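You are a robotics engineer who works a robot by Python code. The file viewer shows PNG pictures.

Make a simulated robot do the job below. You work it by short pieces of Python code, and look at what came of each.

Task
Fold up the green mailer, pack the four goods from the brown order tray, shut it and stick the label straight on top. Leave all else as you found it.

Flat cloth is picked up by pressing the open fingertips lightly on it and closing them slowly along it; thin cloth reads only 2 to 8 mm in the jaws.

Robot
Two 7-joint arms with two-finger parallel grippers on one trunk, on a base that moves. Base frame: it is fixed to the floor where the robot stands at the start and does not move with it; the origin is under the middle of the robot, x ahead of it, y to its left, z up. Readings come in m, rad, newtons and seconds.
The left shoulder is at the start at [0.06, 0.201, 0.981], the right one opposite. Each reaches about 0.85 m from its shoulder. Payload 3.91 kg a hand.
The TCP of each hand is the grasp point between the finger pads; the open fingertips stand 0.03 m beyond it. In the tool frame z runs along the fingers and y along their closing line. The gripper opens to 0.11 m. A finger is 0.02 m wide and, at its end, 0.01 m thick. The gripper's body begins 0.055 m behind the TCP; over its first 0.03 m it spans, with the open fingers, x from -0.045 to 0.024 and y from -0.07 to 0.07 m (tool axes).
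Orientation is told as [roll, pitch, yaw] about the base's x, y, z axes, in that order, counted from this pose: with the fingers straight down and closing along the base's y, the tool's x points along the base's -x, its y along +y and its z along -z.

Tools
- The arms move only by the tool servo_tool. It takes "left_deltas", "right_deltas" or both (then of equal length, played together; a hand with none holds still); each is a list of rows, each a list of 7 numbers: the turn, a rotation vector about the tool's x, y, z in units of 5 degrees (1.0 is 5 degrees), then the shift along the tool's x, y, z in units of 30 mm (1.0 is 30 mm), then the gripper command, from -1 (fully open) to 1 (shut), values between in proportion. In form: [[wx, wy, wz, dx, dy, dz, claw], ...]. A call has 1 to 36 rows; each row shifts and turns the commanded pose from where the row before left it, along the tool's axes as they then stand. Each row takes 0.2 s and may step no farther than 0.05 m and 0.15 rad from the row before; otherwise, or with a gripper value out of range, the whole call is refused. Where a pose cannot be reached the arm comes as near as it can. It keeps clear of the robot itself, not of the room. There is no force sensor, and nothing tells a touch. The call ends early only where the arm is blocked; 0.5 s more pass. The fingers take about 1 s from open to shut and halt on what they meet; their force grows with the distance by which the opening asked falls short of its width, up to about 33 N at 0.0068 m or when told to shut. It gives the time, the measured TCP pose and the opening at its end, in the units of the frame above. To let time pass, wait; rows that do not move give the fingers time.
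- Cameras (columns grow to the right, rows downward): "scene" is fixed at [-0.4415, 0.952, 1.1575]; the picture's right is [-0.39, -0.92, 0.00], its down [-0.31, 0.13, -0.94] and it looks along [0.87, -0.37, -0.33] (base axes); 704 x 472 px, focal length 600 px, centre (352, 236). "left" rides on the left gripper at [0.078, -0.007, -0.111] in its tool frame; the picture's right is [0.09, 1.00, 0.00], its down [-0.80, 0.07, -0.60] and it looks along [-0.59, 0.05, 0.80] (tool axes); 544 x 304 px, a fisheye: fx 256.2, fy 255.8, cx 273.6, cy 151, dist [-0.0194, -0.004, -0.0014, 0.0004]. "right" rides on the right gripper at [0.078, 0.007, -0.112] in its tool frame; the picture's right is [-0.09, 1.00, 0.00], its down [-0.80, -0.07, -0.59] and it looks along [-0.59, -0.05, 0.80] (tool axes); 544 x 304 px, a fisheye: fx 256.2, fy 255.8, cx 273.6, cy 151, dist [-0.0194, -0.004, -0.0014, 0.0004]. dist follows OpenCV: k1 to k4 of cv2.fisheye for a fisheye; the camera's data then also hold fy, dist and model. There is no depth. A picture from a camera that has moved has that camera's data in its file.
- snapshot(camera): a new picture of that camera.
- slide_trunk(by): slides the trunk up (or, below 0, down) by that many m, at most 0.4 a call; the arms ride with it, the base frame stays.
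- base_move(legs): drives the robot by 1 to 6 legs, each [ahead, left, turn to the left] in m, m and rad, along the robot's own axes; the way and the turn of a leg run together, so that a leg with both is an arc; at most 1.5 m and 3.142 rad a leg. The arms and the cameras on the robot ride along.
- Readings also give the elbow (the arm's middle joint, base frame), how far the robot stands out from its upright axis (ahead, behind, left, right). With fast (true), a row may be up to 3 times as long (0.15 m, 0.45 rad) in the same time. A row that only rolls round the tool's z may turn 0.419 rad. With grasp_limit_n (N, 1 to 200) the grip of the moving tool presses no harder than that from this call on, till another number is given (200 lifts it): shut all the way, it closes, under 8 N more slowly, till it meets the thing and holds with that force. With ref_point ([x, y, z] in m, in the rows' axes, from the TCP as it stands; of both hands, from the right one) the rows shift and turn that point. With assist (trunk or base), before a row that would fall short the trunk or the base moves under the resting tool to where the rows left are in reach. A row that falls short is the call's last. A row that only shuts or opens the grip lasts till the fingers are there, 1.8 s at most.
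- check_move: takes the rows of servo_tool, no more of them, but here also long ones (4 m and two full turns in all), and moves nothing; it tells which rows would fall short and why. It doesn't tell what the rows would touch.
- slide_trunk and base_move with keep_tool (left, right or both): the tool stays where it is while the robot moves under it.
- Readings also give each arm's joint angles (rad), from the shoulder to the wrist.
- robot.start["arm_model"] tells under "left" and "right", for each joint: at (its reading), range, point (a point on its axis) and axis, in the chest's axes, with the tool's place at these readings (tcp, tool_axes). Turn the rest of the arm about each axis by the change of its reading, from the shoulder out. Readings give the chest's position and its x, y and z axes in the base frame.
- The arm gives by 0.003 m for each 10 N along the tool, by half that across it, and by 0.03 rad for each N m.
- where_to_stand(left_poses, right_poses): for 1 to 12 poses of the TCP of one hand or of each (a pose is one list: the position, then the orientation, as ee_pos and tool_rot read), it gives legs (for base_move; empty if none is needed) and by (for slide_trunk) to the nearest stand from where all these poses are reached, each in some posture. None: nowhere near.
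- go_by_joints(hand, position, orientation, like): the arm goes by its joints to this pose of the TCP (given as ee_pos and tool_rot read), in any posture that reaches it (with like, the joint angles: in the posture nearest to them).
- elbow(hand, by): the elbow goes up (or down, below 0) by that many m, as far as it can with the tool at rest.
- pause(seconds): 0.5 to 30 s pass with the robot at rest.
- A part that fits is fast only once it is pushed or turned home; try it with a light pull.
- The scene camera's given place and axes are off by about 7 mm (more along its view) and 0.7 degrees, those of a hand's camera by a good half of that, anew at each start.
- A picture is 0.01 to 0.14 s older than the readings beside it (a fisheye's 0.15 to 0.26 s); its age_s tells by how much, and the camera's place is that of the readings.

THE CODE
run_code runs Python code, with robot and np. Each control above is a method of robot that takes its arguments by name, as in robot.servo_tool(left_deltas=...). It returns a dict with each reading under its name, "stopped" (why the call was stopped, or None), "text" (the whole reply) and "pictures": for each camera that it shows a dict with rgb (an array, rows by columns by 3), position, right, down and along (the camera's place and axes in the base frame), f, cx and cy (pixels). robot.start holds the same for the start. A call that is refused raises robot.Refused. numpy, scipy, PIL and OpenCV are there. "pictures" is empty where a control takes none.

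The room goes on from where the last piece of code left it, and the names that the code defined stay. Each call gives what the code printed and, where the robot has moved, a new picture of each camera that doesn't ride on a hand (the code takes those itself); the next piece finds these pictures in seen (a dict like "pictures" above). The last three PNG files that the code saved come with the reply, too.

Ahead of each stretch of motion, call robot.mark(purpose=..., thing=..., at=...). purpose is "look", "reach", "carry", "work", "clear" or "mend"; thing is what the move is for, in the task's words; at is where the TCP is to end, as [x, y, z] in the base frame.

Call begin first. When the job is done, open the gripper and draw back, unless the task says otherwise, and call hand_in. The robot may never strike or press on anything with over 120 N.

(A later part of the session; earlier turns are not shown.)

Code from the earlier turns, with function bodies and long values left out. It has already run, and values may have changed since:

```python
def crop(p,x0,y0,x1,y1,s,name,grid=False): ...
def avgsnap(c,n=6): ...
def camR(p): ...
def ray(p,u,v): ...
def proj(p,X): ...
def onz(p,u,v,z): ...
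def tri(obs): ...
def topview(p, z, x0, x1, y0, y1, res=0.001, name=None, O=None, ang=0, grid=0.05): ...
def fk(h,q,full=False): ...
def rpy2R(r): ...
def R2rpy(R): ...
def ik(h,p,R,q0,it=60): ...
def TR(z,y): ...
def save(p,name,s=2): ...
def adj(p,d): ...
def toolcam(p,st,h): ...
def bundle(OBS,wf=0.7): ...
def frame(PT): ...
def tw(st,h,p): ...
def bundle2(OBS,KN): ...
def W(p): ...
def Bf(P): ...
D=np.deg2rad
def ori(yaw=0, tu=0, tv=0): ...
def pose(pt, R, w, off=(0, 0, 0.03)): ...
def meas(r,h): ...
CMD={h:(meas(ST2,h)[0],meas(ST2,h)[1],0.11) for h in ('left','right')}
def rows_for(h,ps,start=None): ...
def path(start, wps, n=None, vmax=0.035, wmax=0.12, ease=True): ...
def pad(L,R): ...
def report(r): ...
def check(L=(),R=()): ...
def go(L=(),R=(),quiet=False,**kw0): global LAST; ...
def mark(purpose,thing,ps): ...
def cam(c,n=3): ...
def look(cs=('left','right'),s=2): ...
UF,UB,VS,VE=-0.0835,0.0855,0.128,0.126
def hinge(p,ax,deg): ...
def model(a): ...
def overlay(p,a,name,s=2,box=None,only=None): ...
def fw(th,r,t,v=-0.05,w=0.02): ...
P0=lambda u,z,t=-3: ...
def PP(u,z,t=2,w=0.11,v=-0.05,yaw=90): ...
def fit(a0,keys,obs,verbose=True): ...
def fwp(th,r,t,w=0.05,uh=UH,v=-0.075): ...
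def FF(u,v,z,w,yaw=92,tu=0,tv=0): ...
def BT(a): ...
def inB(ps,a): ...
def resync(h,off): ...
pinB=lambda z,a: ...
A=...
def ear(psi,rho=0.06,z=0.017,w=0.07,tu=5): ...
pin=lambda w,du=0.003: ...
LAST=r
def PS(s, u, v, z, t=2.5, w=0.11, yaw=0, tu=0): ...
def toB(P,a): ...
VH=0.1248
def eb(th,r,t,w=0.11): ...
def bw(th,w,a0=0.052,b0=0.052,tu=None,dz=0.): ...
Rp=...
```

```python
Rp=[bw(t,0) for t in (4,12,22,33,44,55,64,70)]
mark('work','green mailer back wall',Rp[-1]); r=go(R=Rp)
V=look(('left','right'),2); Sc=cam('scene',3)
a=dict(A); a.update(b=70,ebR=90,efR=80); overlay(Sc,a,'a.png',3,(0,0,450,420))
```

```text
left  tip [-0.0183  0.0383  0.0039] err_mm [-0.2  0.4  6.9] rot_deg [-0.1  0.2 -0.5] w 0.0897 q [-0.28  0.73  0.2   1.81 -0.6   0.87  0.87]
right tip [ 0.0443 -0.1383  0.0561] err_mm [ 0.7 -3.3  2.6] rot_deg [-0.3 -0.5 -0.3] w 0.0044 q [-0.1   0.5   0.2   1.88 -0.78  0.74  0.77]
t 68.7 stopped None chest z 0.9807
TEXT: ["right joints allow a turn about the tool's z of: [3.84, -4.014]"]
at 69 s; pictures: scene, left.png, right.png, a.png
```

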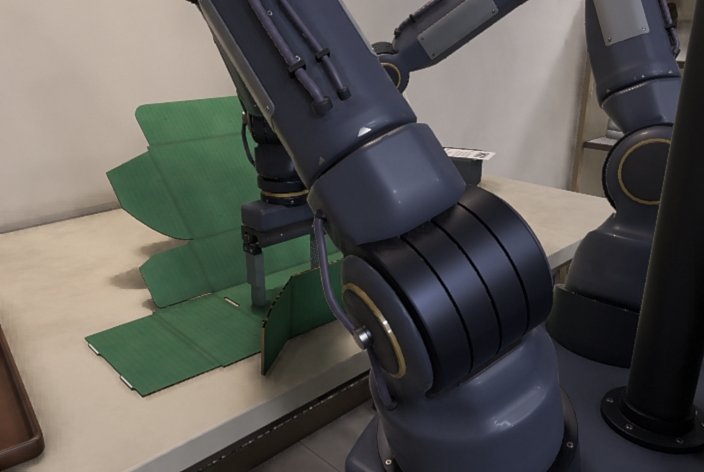

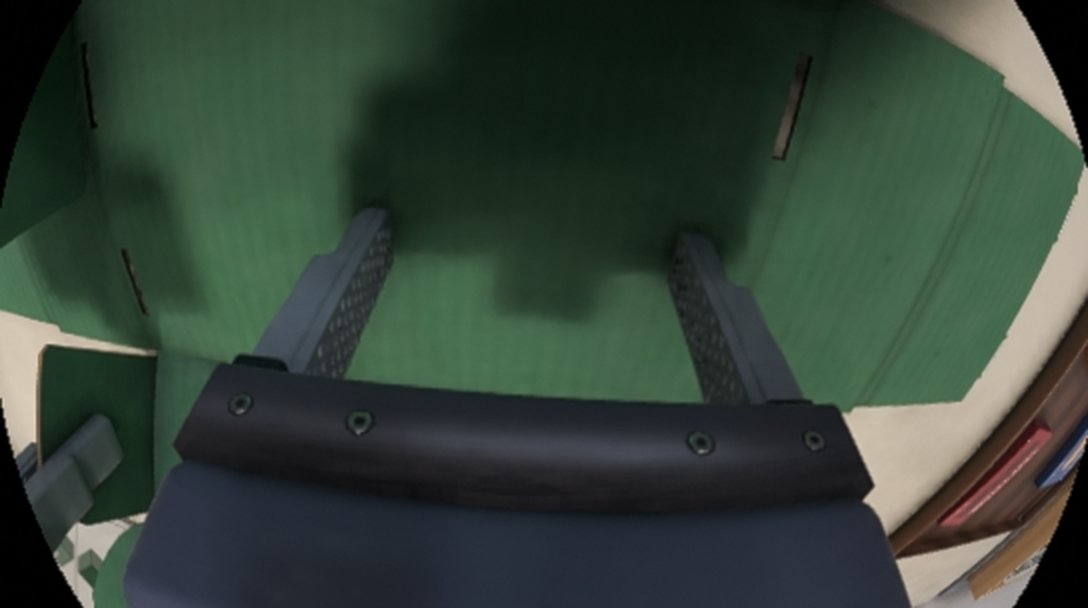

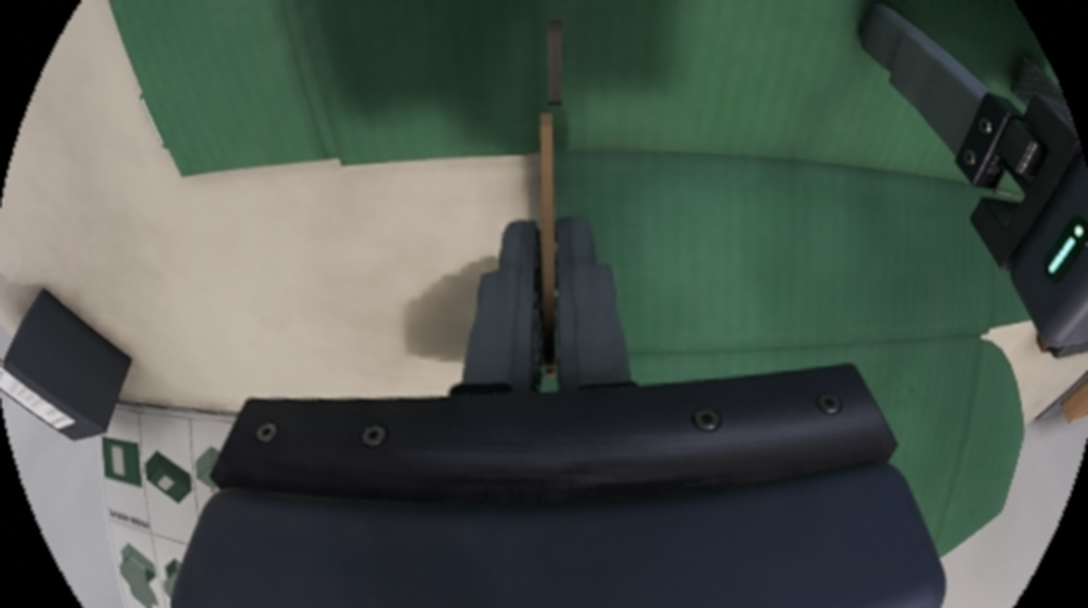

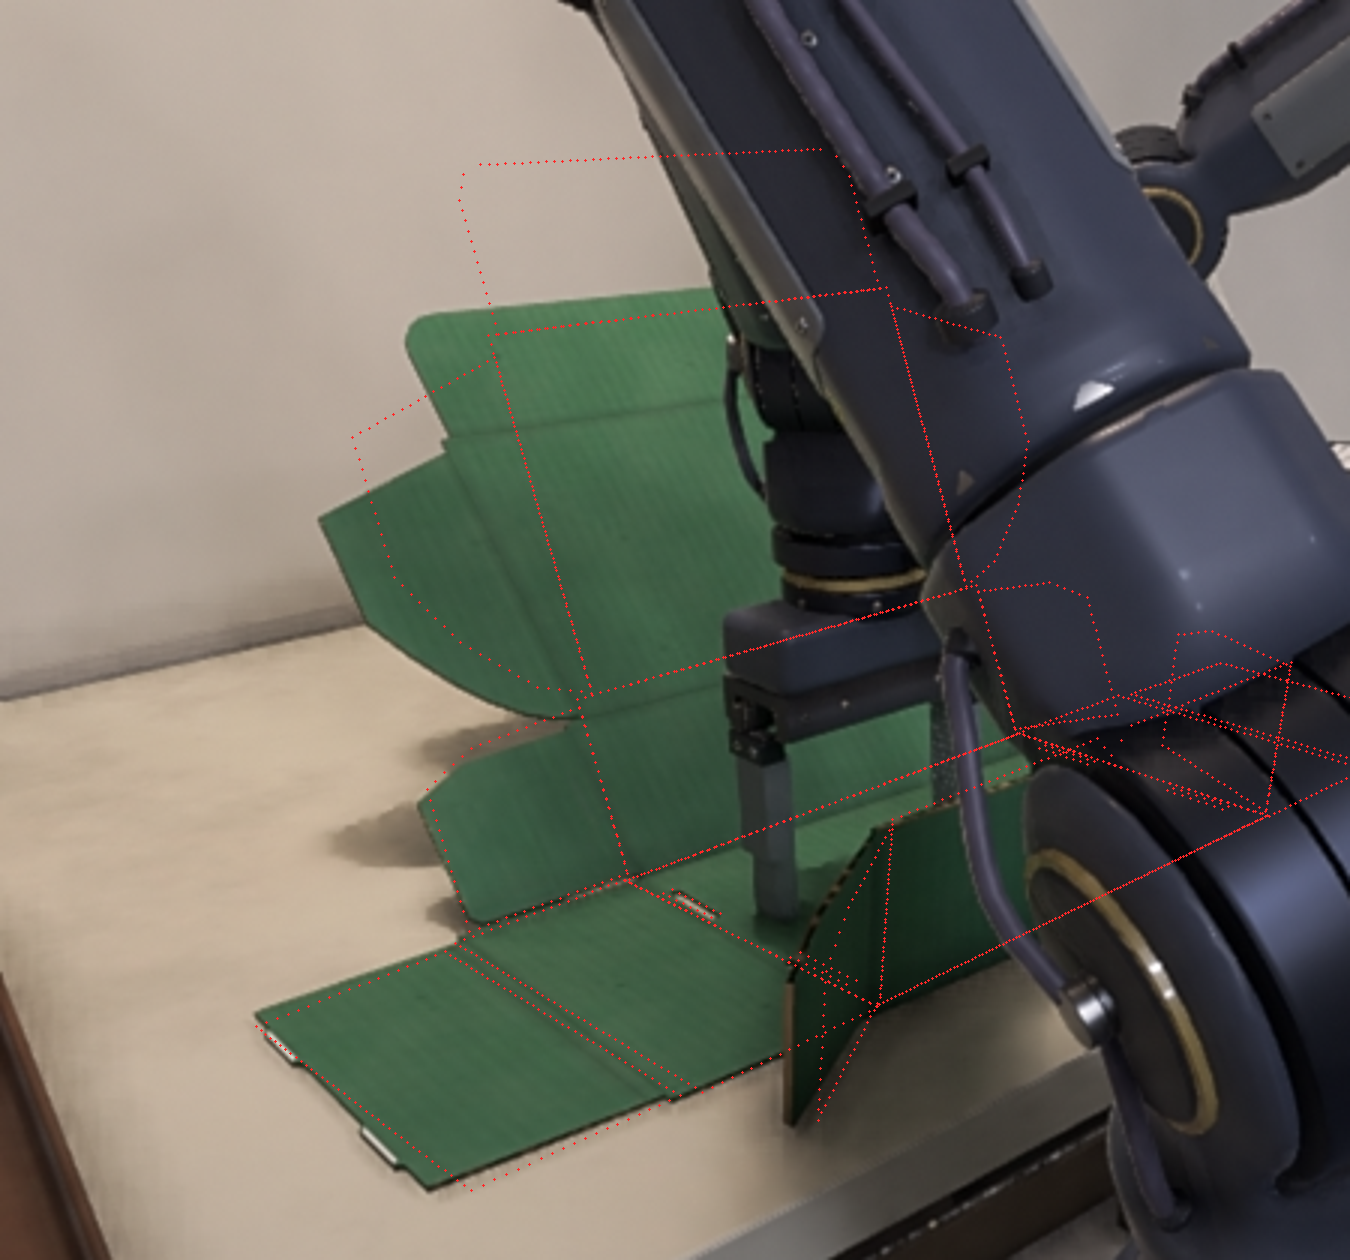

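```python
p=V['left']; q=V['right']
A=fit(A,['du','dv','yaw'],[(p,'slotRF',None,43.5,42),(p,'slotRB',None,66.5,141),(p,'slotLF',None,395.5,53),(p,'iL',2,481,199.5),(q,'slotRB',None,277,30.5),(q,'iR',2,90.5,87.5),(Sc,'iL',1,142.8,396.5),(Sc,'iL',2,84.2,337.8)])
A.update(b=60,ebR=90,efR=82)
A=fit(A,['b','lid','ebR'],[(Sc,'dL',4,105.5,172.8),(Sc,'ebL',2,138.5,267.8),(Sc,'lid',2,147.2,146.2),(q,'ebR',1,273,57),(p,'ebR',1,20,172.5)])
overlay(Sc,A,'a.png',3,(0,0,450,420)); overlay(q,A,'b.png',3); overlay(p,A,'c.png',3)
pp,R,w=meas(LAST,'right'); print(toB(pp+R[:,2]*0.015,A), toB(meas(LAST,'left')[0],A))
```

```text
{'du': -0.0336, 'dv': -0.0104, 'yaw': -1.4909} res [ 2.6 -1.6  2.2 -2.3 -0.  -1.8 -1.4 -1.  -1.4  2.  -0.3  2.1 -1.  -1.7 -0.4 -1.1]
{'b': 44.7901, 'lid': -0.9966, 'ebR': 90.7741} res [-0.9 -0.1 -0.5 -1.6 -1.5 -0.7 -0.8  2.5  3.3 -3. ]
[ 0.0772 -0.1261  0.0705] [0.0141 0.0491 0.0339]
at 69 s; pictures: a.png, b.png, c.png
```

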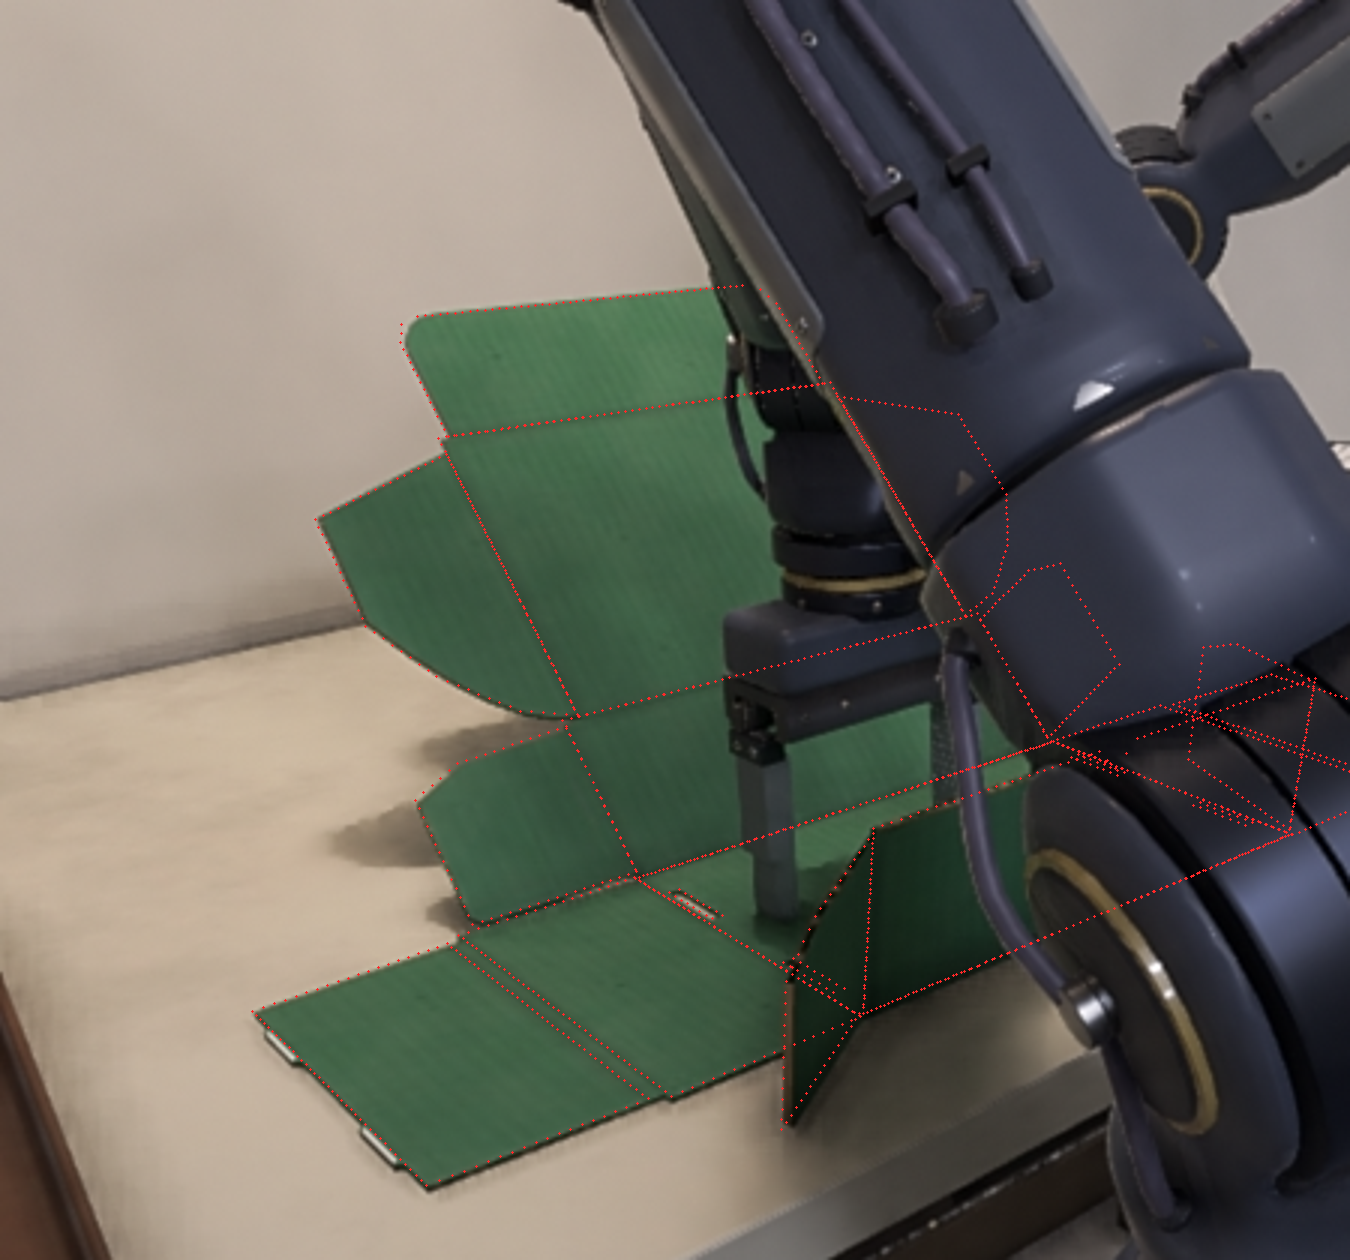

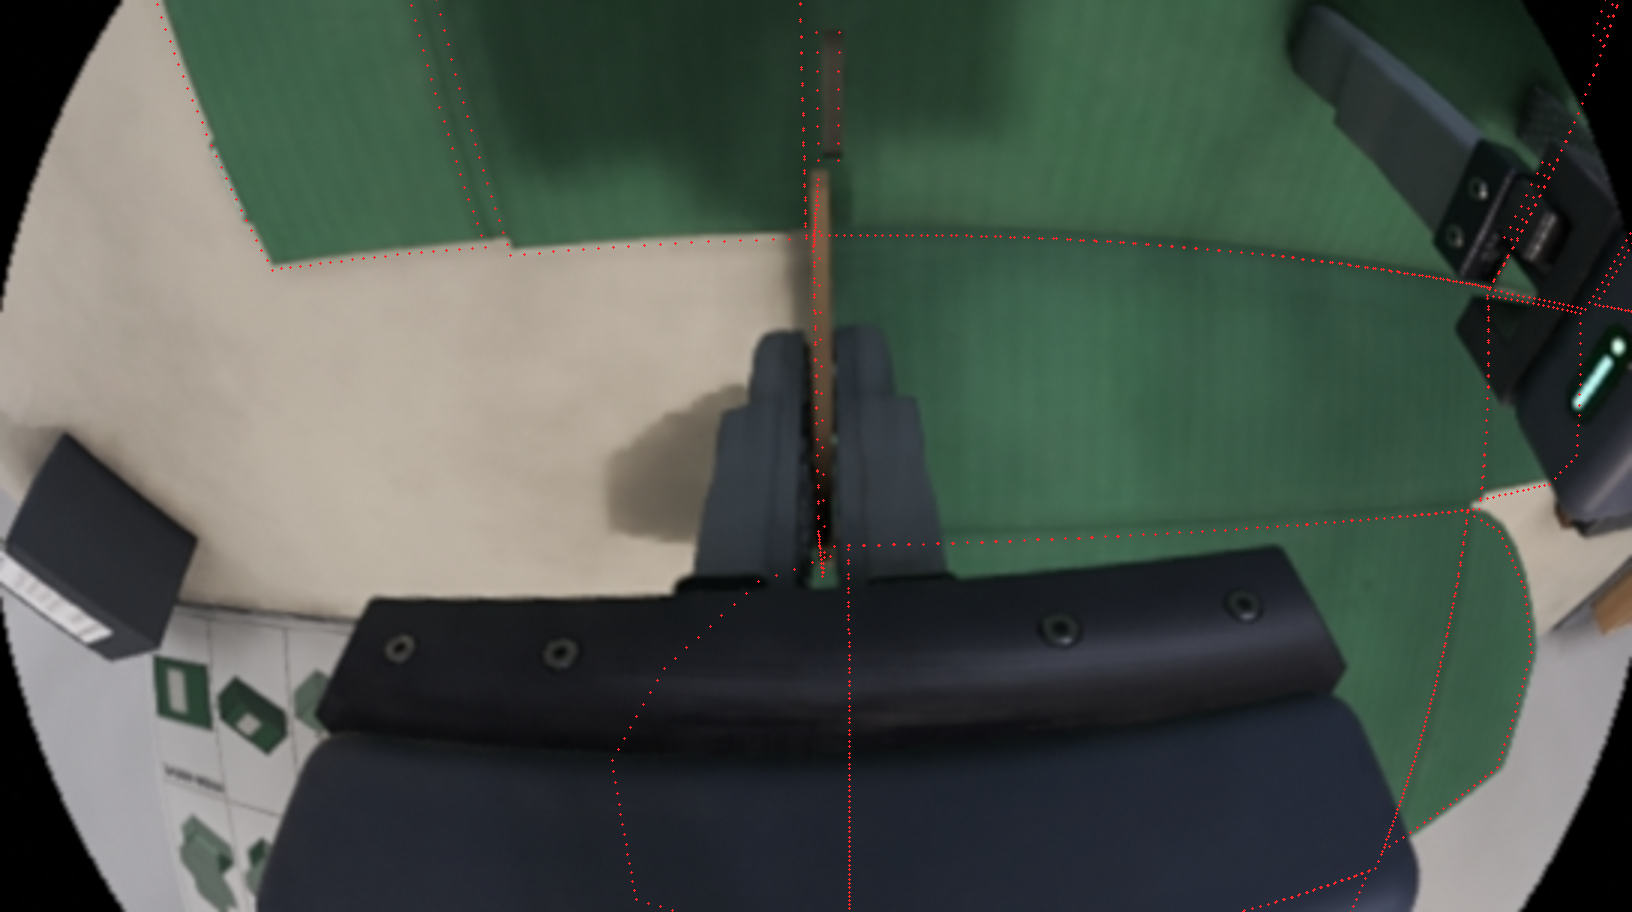

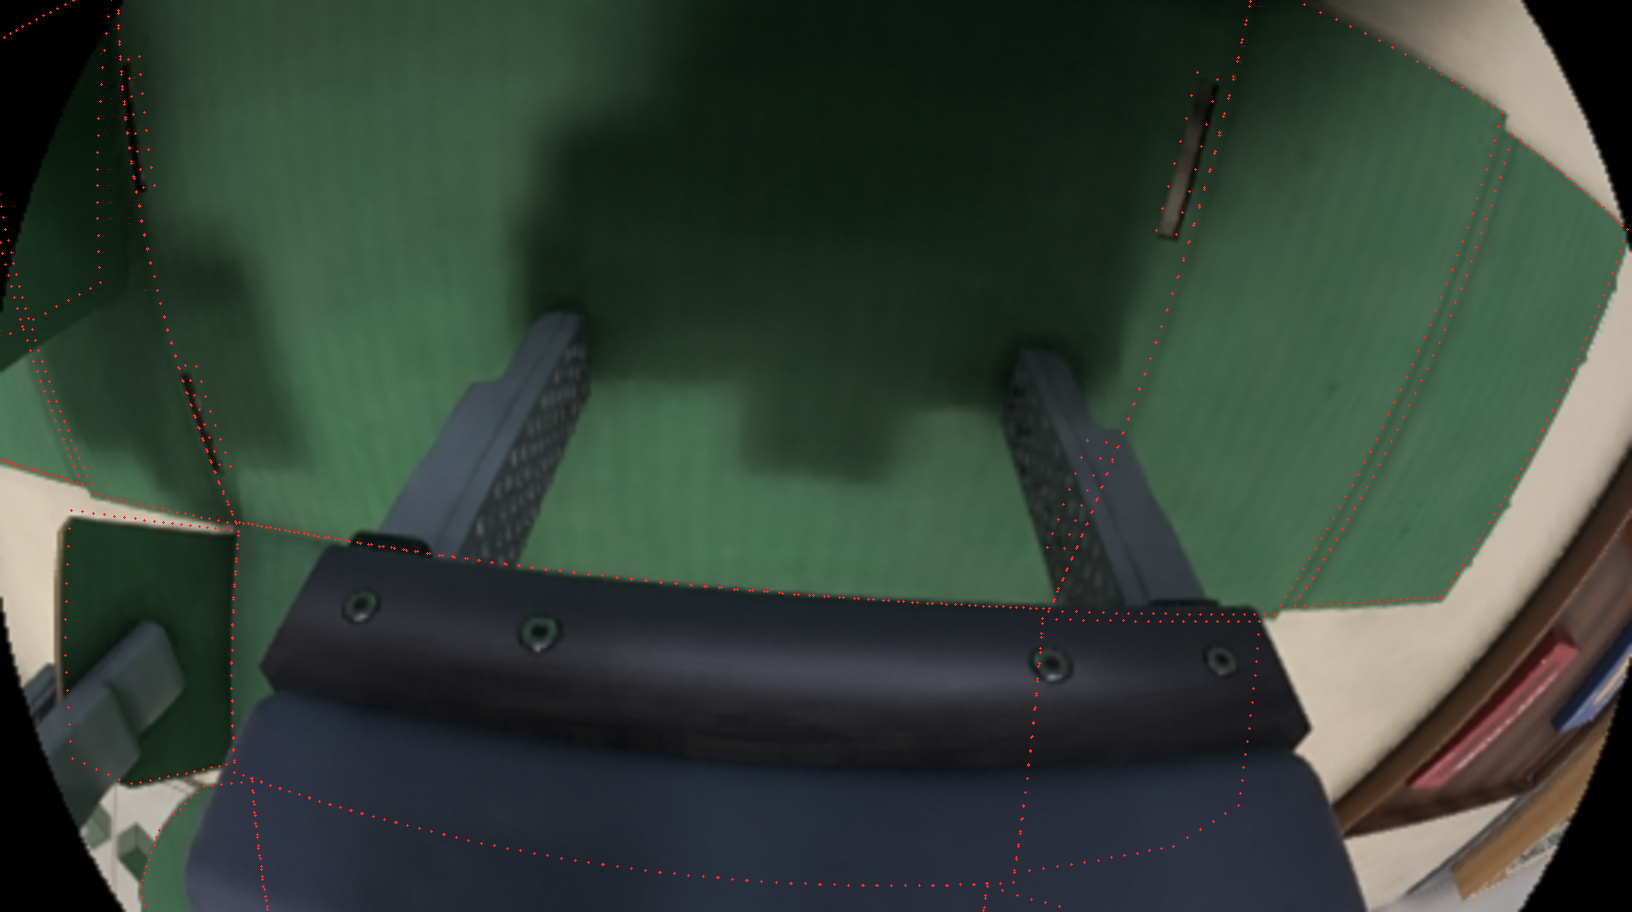

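```python
def bw(th,tu,a0=0.055,b0=0.043,dz=0.,w=0.):
    c,s=np.cos(D(th)),np.sin(D(th))
    return inB(pose((UB+b0*c-a0*s,-0.126,0.00125+b0*s+a0*c+dz),ori(0,tu),w,off=(0,0,0.015)),A)
cl=CMD['left']; Lp=[(cl[0]+[0,0,-0.003],cl[1],0.09),(cl[0]+[0,0,-0.006],cl[1],0.09)]
Rp=[bw(45,15,dz=-0.001),bw(46,16,dz=-0.001)]+[bw(t,u,dz=-0.0015) for t,u in ((51,21),(57,26),(63,28),(70,28),(77,28),(84,28),(89,28))]
mark('work','green mailer back wall',Rp[-1]); r=go(Lp,Rp)
V=look(('left','right'),2); Sc=cam('scene',3)
a=dict(A); a.update(b=89,lid=0); overlay(Sc,a,'a.png',3,(0,0,450,420))
```

```text
left  tip [-0.0182  0.0384  0.0038] err_mm [-0.2  0.4 12.8] rot_deg [ 0.1 -0.  -0.5] w 0.0897 q [-0.28  0.73  0.2   1.81 -0.6   0.87  0.87]
right tip [ 0.0023 -0.1367  0.0344] err_mm [0.7 0.8 3.9] rot_deg [-0.1 -0.5 -0.1] w 0.0028 q [-0.38  0.44 -0.08  2.22 -1.41  0.44  1.57]
t 70.9 stopped None chest z 0.9807
TEXT: ["left joints allow a turn about the tool's z of: [4.189, -3.491]", "right joints allow a turn about the tool's z of: [3.84, -4.538]"]
at 71 s; pictures: scene, left.png, right.png, a.png
```

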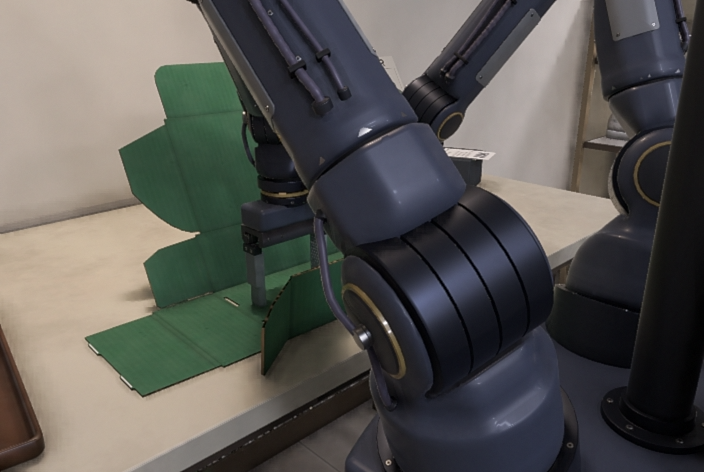

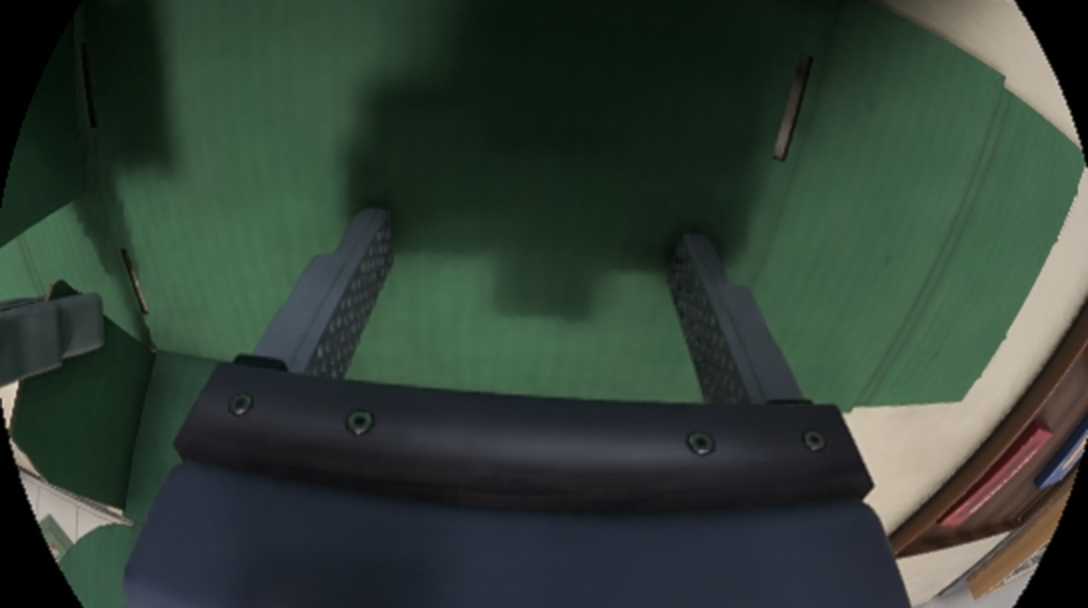

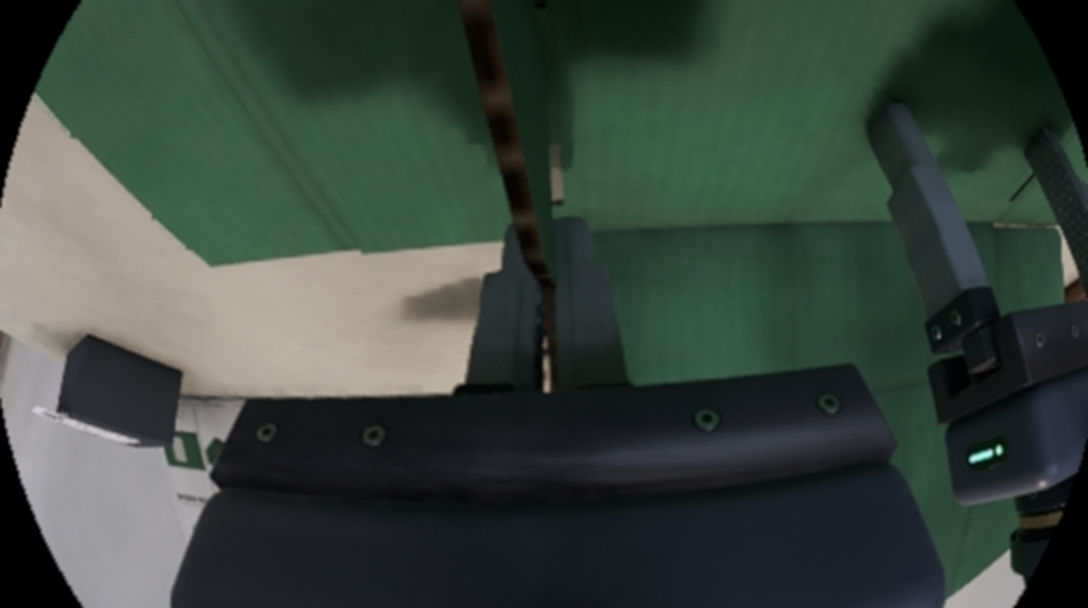

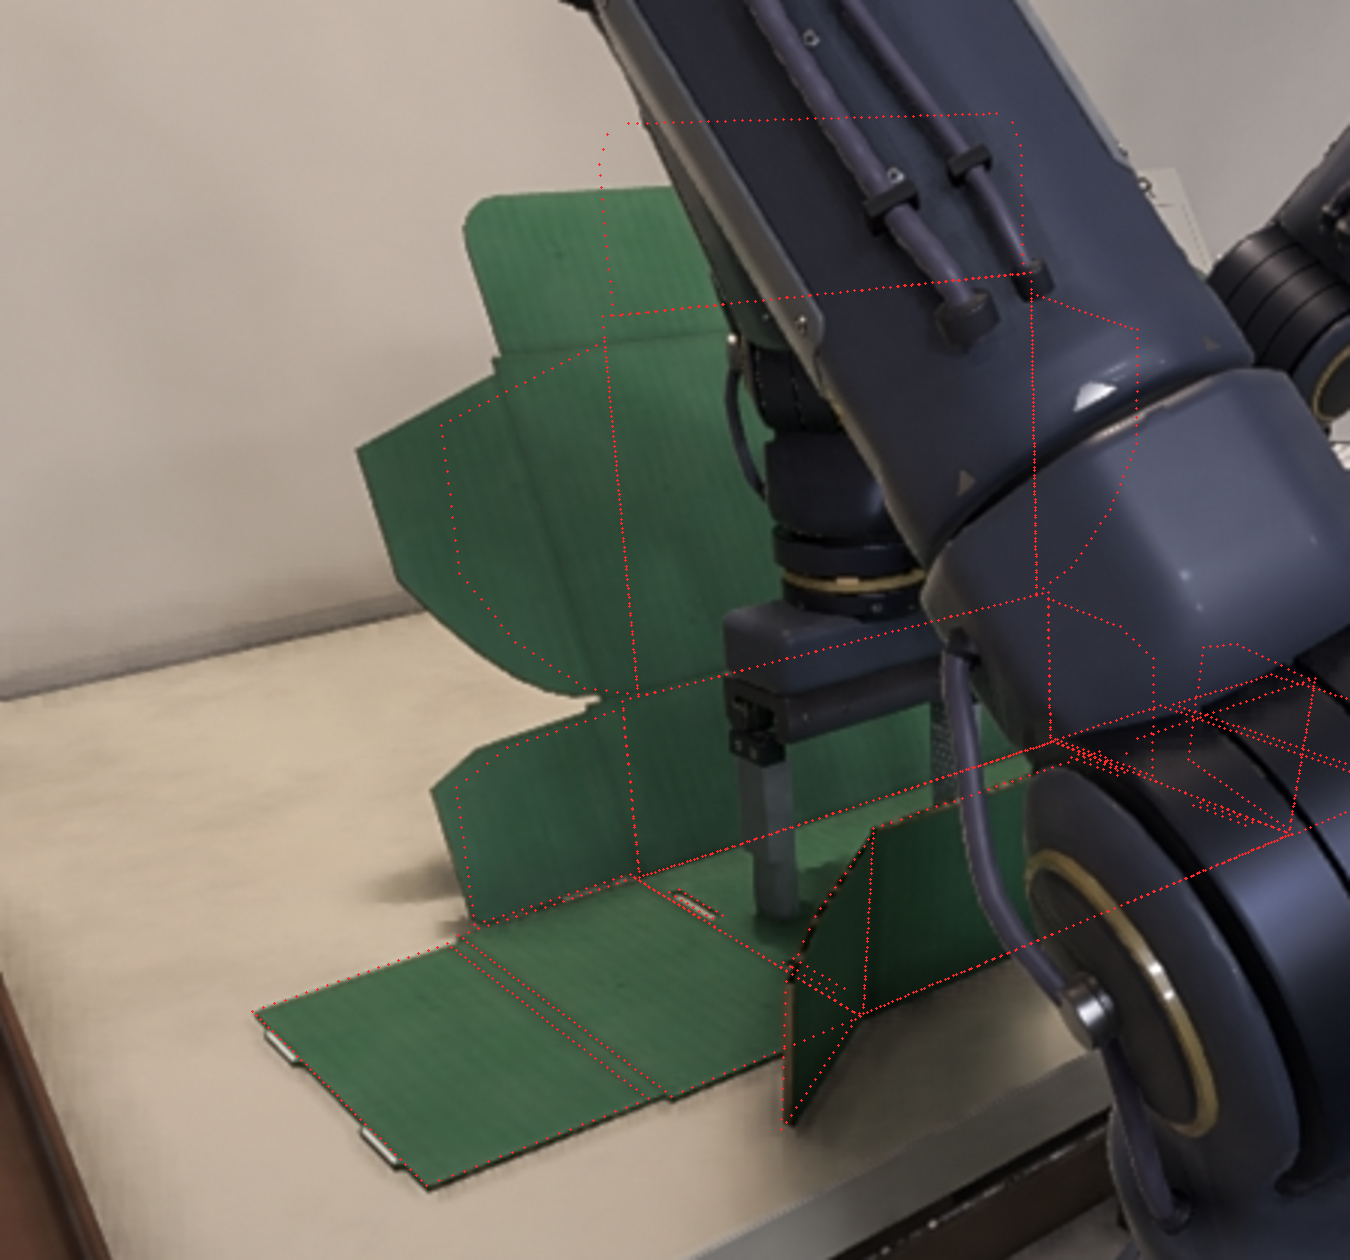

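```python
p=V['left']; q=V['right']
A=fit(A,['b','lid'],[(Sc,'dL',4,118.5,149.5),(Sc,'ebL',2,142.8,263),(Sc,'lid',2,163.8,118.5)])
pp,R,w=meas(LAST,'right'); t=toB(pp+R[:,2]*0.015,A); th=D(A['b']); x,z=t[0]-UB,t[2]-0.00125
a1,b1=-x*np.sin(th)+z*np.cos(th),x*np.cos(th)+z*np.sin(th); print('pivot a,b',a1,b1)
def bw(th,tu,a0,b0,dz=0.,w=0.,v=-0.126):
    c,s=np.cos(D(th)),np.sin(D(th))
    return inB(pose((UB+b0*c-a0*s,v,0.00125+b0*s+a0*c+dz),ori(0,tu),w,off=(0,0,0.015)),A)
b=A['b']
R1_=[bw(b-8,20,a1,b1),bw(b-16,12,a1,b1),bw(b-24,4,a1,b1,w=0.02),bw(b-31,-4,a1,b1,w=0.035,v=-0.128)]
R1_+=path(R1_[-1],[bw(31,-37,0.052,0.037,w=0.035,v=-0.133)],wmax=0.13)
check(R=R1_+[bw(t,t-68,0.052,0.037) for t in range(31,92,6)])
```

```text
{'b': 57.9461, 'lid': 8.702} res [-1.1 -0.2 -1.8 -1.  -0.5 -1.4]
pivot a,b 0.06993654014093924 0.010911785026713739
21 rows: every row is in reach
at 71 s; pictures: scene
```

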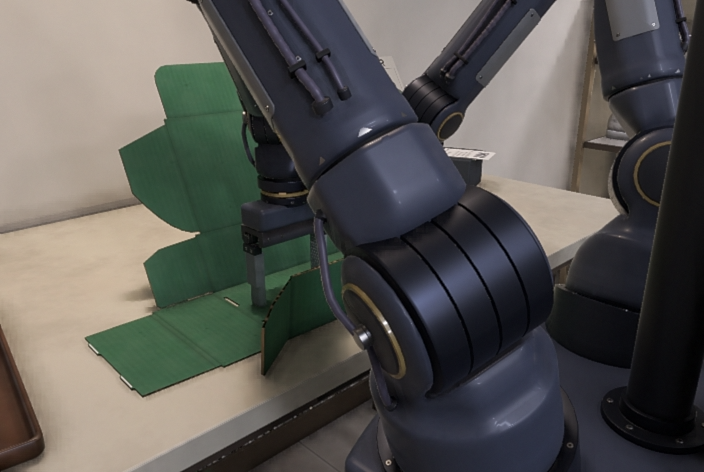

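```python
A['lid']=-0.5
A=fit(A,['b'],[(Sc,'dL',4,118.5,149.5),(Sc,'ebL',2,142.8,263),(Sc,'lid',2,163.8,118.5)])
th=D(A['b']); a1,b1=-x*np.sin(th)+z*np.cos(th),x*np.cos(th)+z*np.sin(th); print('pivot a,b',a1,b1)
b=A['b']
R1_=[bw(b-7,21,a1,b1,dz=-0.002),bw(b-15,13,a1,b1),bw(b-23,5,a1,b1,w=0.02),bw(b-31,-3,a1,b1,w=0.035,v=-0.128)]
R1_+=path(R1_[-1],[bw(30,-37,0.052,0.037,w=0.035,v=-0.133)],wmax=0.14)
mark('mend','green mailer right back ear',R1_[-1]); r=go(R=R1_,grasp_limit_n=200)
V=look(('left','right'),2); Sc=cam('scene',3)
a=dict(A); a.update(b=30,ebR=80); overlay(Sc,a,'a.png',3,(0,0,450,420)); overlay(V['right'],a,'b.png',3)
```

```text
{'b': 63.5614} res [-1.2 -0.7 -0.2 -2.  -1.2 -1.4]
pivot a,b 0.06853322642771632 0.017702643157500083
left  tip [-0.0179  0.038   0.0038] err_mm [ 0.1  0.1 12.8] rot_deg [-0.1 -0.1 -0.5] w 0.0897 q [-0.28  0.73  0.2   1.81 -0.6   0.87  0.88]
right tip [ 0.0444 -0.1446  0.0519] err_mm [-1.2  0.9 -0.9] rot_deg [-0.  -0.3  0.1] w 0.0352 q [-0.03  1.04  0.2   0.99 -0.31  1.83  0.39]
t 73.5 stopped None chest z 0.9807
TEXT: ["right joints allow a turn about the tool's z of: [3.316, -3.665]"]
at 73 s; pictures: scene, right.png, a.png, b.png
```

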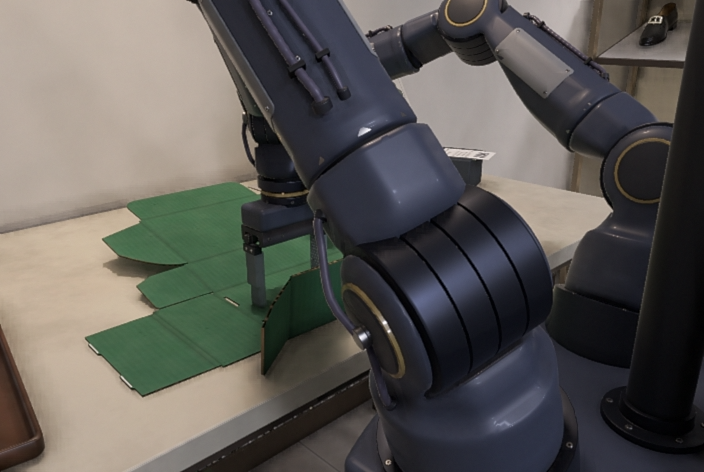

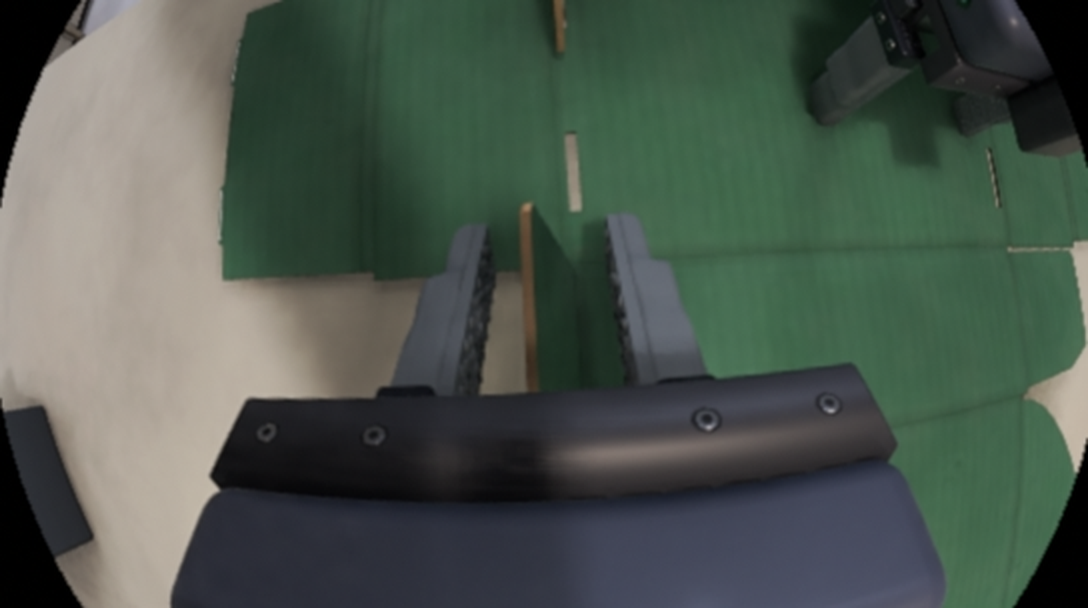

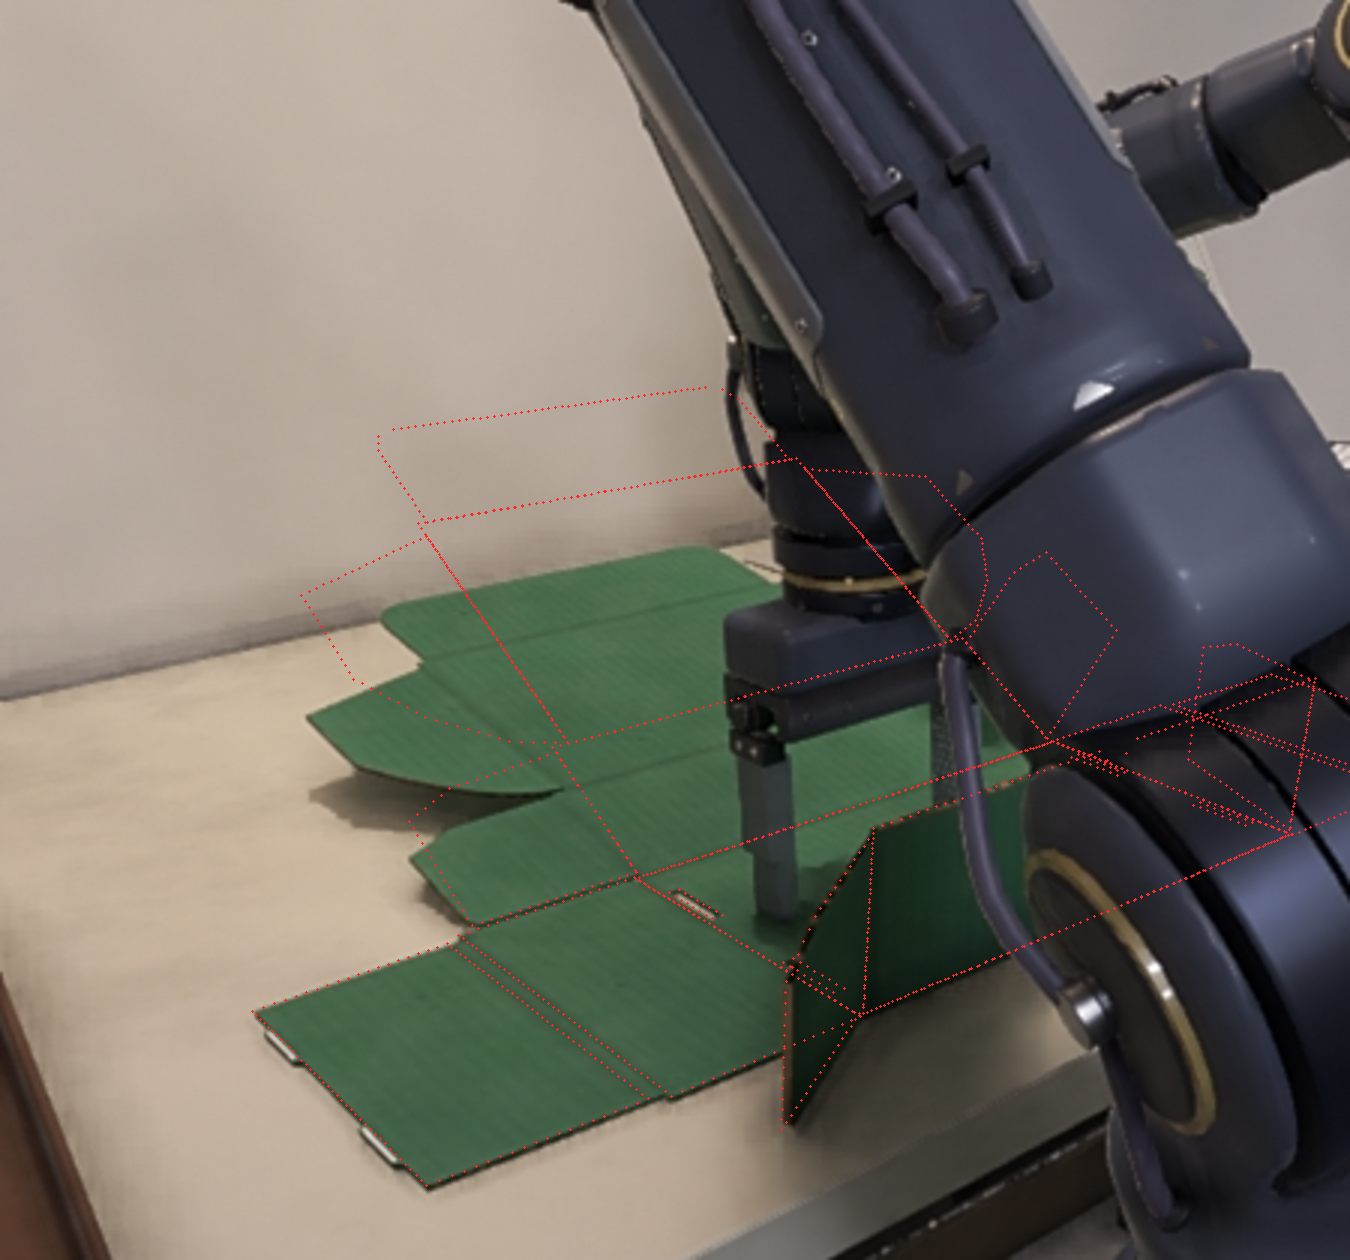

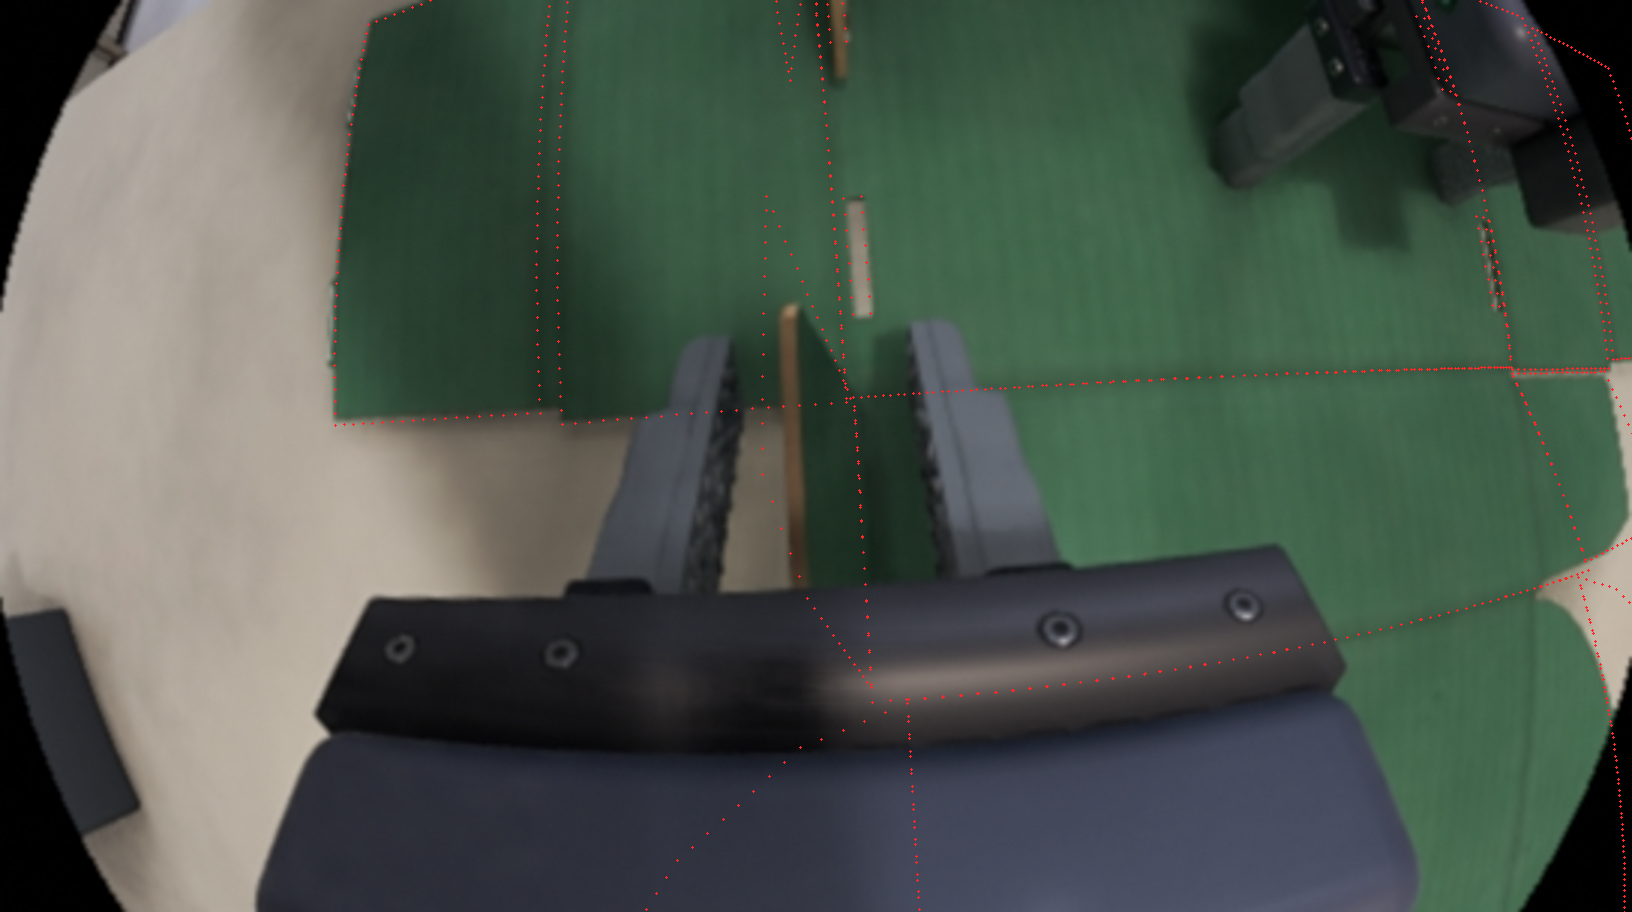

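```python
q=V['right']; A.update(b=10,ebR=82,lid=0)
A=fit(A,['b','ebR'],[(Sc,'dL',4,101.8,238.8),(Sc,'ebL',2,136,286),(q,'ebR',1,263,102)])
A=fit(A,['efR'],[(q,'efR',1,280,26)])
b=A['b']; T0=-45-b
R1_=path(CMD['right'],[bw(b,b+T0,0.044,0.058,w=0.02,v=-0.1275)],n=3)+[bw(b,b+T0,0.044,0.058,w=0.008,v=-0.1262),bw(b,b+T0,0.044,0.058,w=0.0,v=-0.1262)]
ths=[b+3,b+9]+list(np.linspace(b+16,84,9))+[88]
R2_=[bw(t,t+T0,0.044,0.058,v=-0.1262) for t in ths]
check(R=R1_+R2_)
```

```text
{'b': 10.1741, 'ebR': 82.9981} res [-1.4 -0.8 -0.6  0.1  0.1  0.8]
{'efR': 92.6378} res [-0.  -0.4]
17 rows: right hand would fall short: row 3 (row 3: joint 6 at its end (1 is at the shoulder); short by 0.016 m and 0.052 rad; another posture of the arm reaches the last pose; with assist the robot looks for a place from which the rows are in reach)
at 73 s; pictures: scene
```

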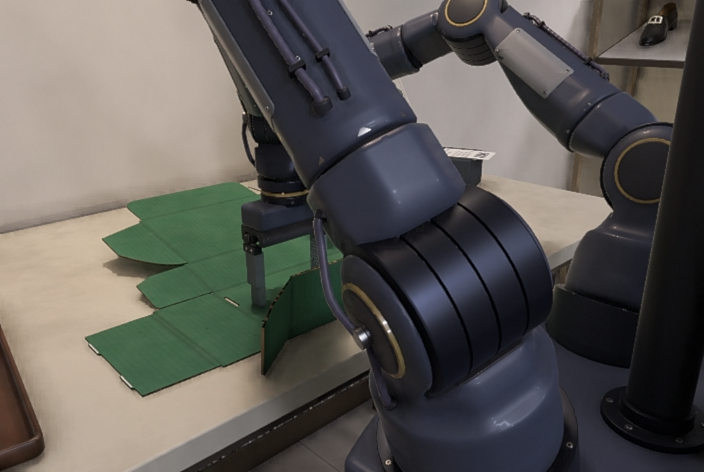

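```python
def plan(tu0,a0,b0):
    T0=tu0-b
    R1_=path(CMD['right'],[bw(b,b+T0,a0,b0,w=0.02,v=-0.1275)],n=3)+[bw(b,b+T0,a0,b0,w=0.008,v=-0.1262),bw(b,b+T0,a0,b0,w=0.0,v=-0.1262)]
    ths=[b+3,b+9]+list(np.linspace(b+16,82,9))+[86]
    return R1_,[bw(t,t+T0,a0,b0,v=-0.1262) for t in ths],T0
for tu0,a0,b0 in [(-41,0.05,0.053),(-40,0.05,0.053),(-39,0.05,0.053),(-38,0.05,0.053)]:
    R1_,R2_,T0=plan(tu0,a0,b0); t=robot.check_move(right_deltas=rows_for('right',R1_+R2_))['text']; print(tu0,t[:100])
    if 'every row' in t: break
if 'every row' in t:
    mark('reach','green mailer right back ear',R1_[-1]); r=go(R=R1_)
    mark('work','green mailer back wall',R2_[-1]); r=go(R=R2_)
    V=look(('left','right'),2); Sc=cam('scene',3)
    a=dict(A); a.update(b=86,ebR=90); overlay(Sc,a,'a.png',3,(0,0,450,420))
```

```text
-41 every row is in reach
left  tip [-0.0179  0.038   0.0038] err_mm [ 0.1  0.1 12.8] rot_deg [-0.1 -0.1 -0.5] w 0.0897 q [-0.28  0.73  0.2   1.81 -0.6   0.87  0.88]
right tip [ 0.0767 -0.1413  0.0481] err_mm [-5.5 -1.8 -0.3] rot_deg [ 0.1 -0.3 -0.1] w 0.02 q [-0.13  1.22 -0.06  0.65 -0.13  2.01  0.25]
t 74.5 stopped None chest z 0.9803
TEXT: ['right hand out of reach, approached as far as the arm can: row 3 (row 3: joint 6 at its end (1 is at the shoulder); short by 0.005 m and 0.0 rad)', "right joints allow a turn about the tool's z of: [2.793, -3.316]"]
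left  tip [-0.0173  0.0368  0.0028] err_mm [ 0.7 -1.1 11.8] rot_deg [-0.1  0.  -1. ] w 0.0898 q [-0.28  0.73  0.2   1.81 -0.6   0.87  0.87]
right tip [ 0.0068 -0.1418  0.0444] err_mm [-4.3 -4.3 -0.9] rot_deg [ 0.3 -0.1  0.4] w 0.0018 q [-1.28  0.81 -1.2   2.3  -1.34 -0.22  1.73]
t 77.5 stopped None chest z 0.9799
TEXT: ["right joints allow a turn about the tool's z of: [4.189, -4.887]"]
at 77 s; pictures: scene, left.png, right.png, a.png
```

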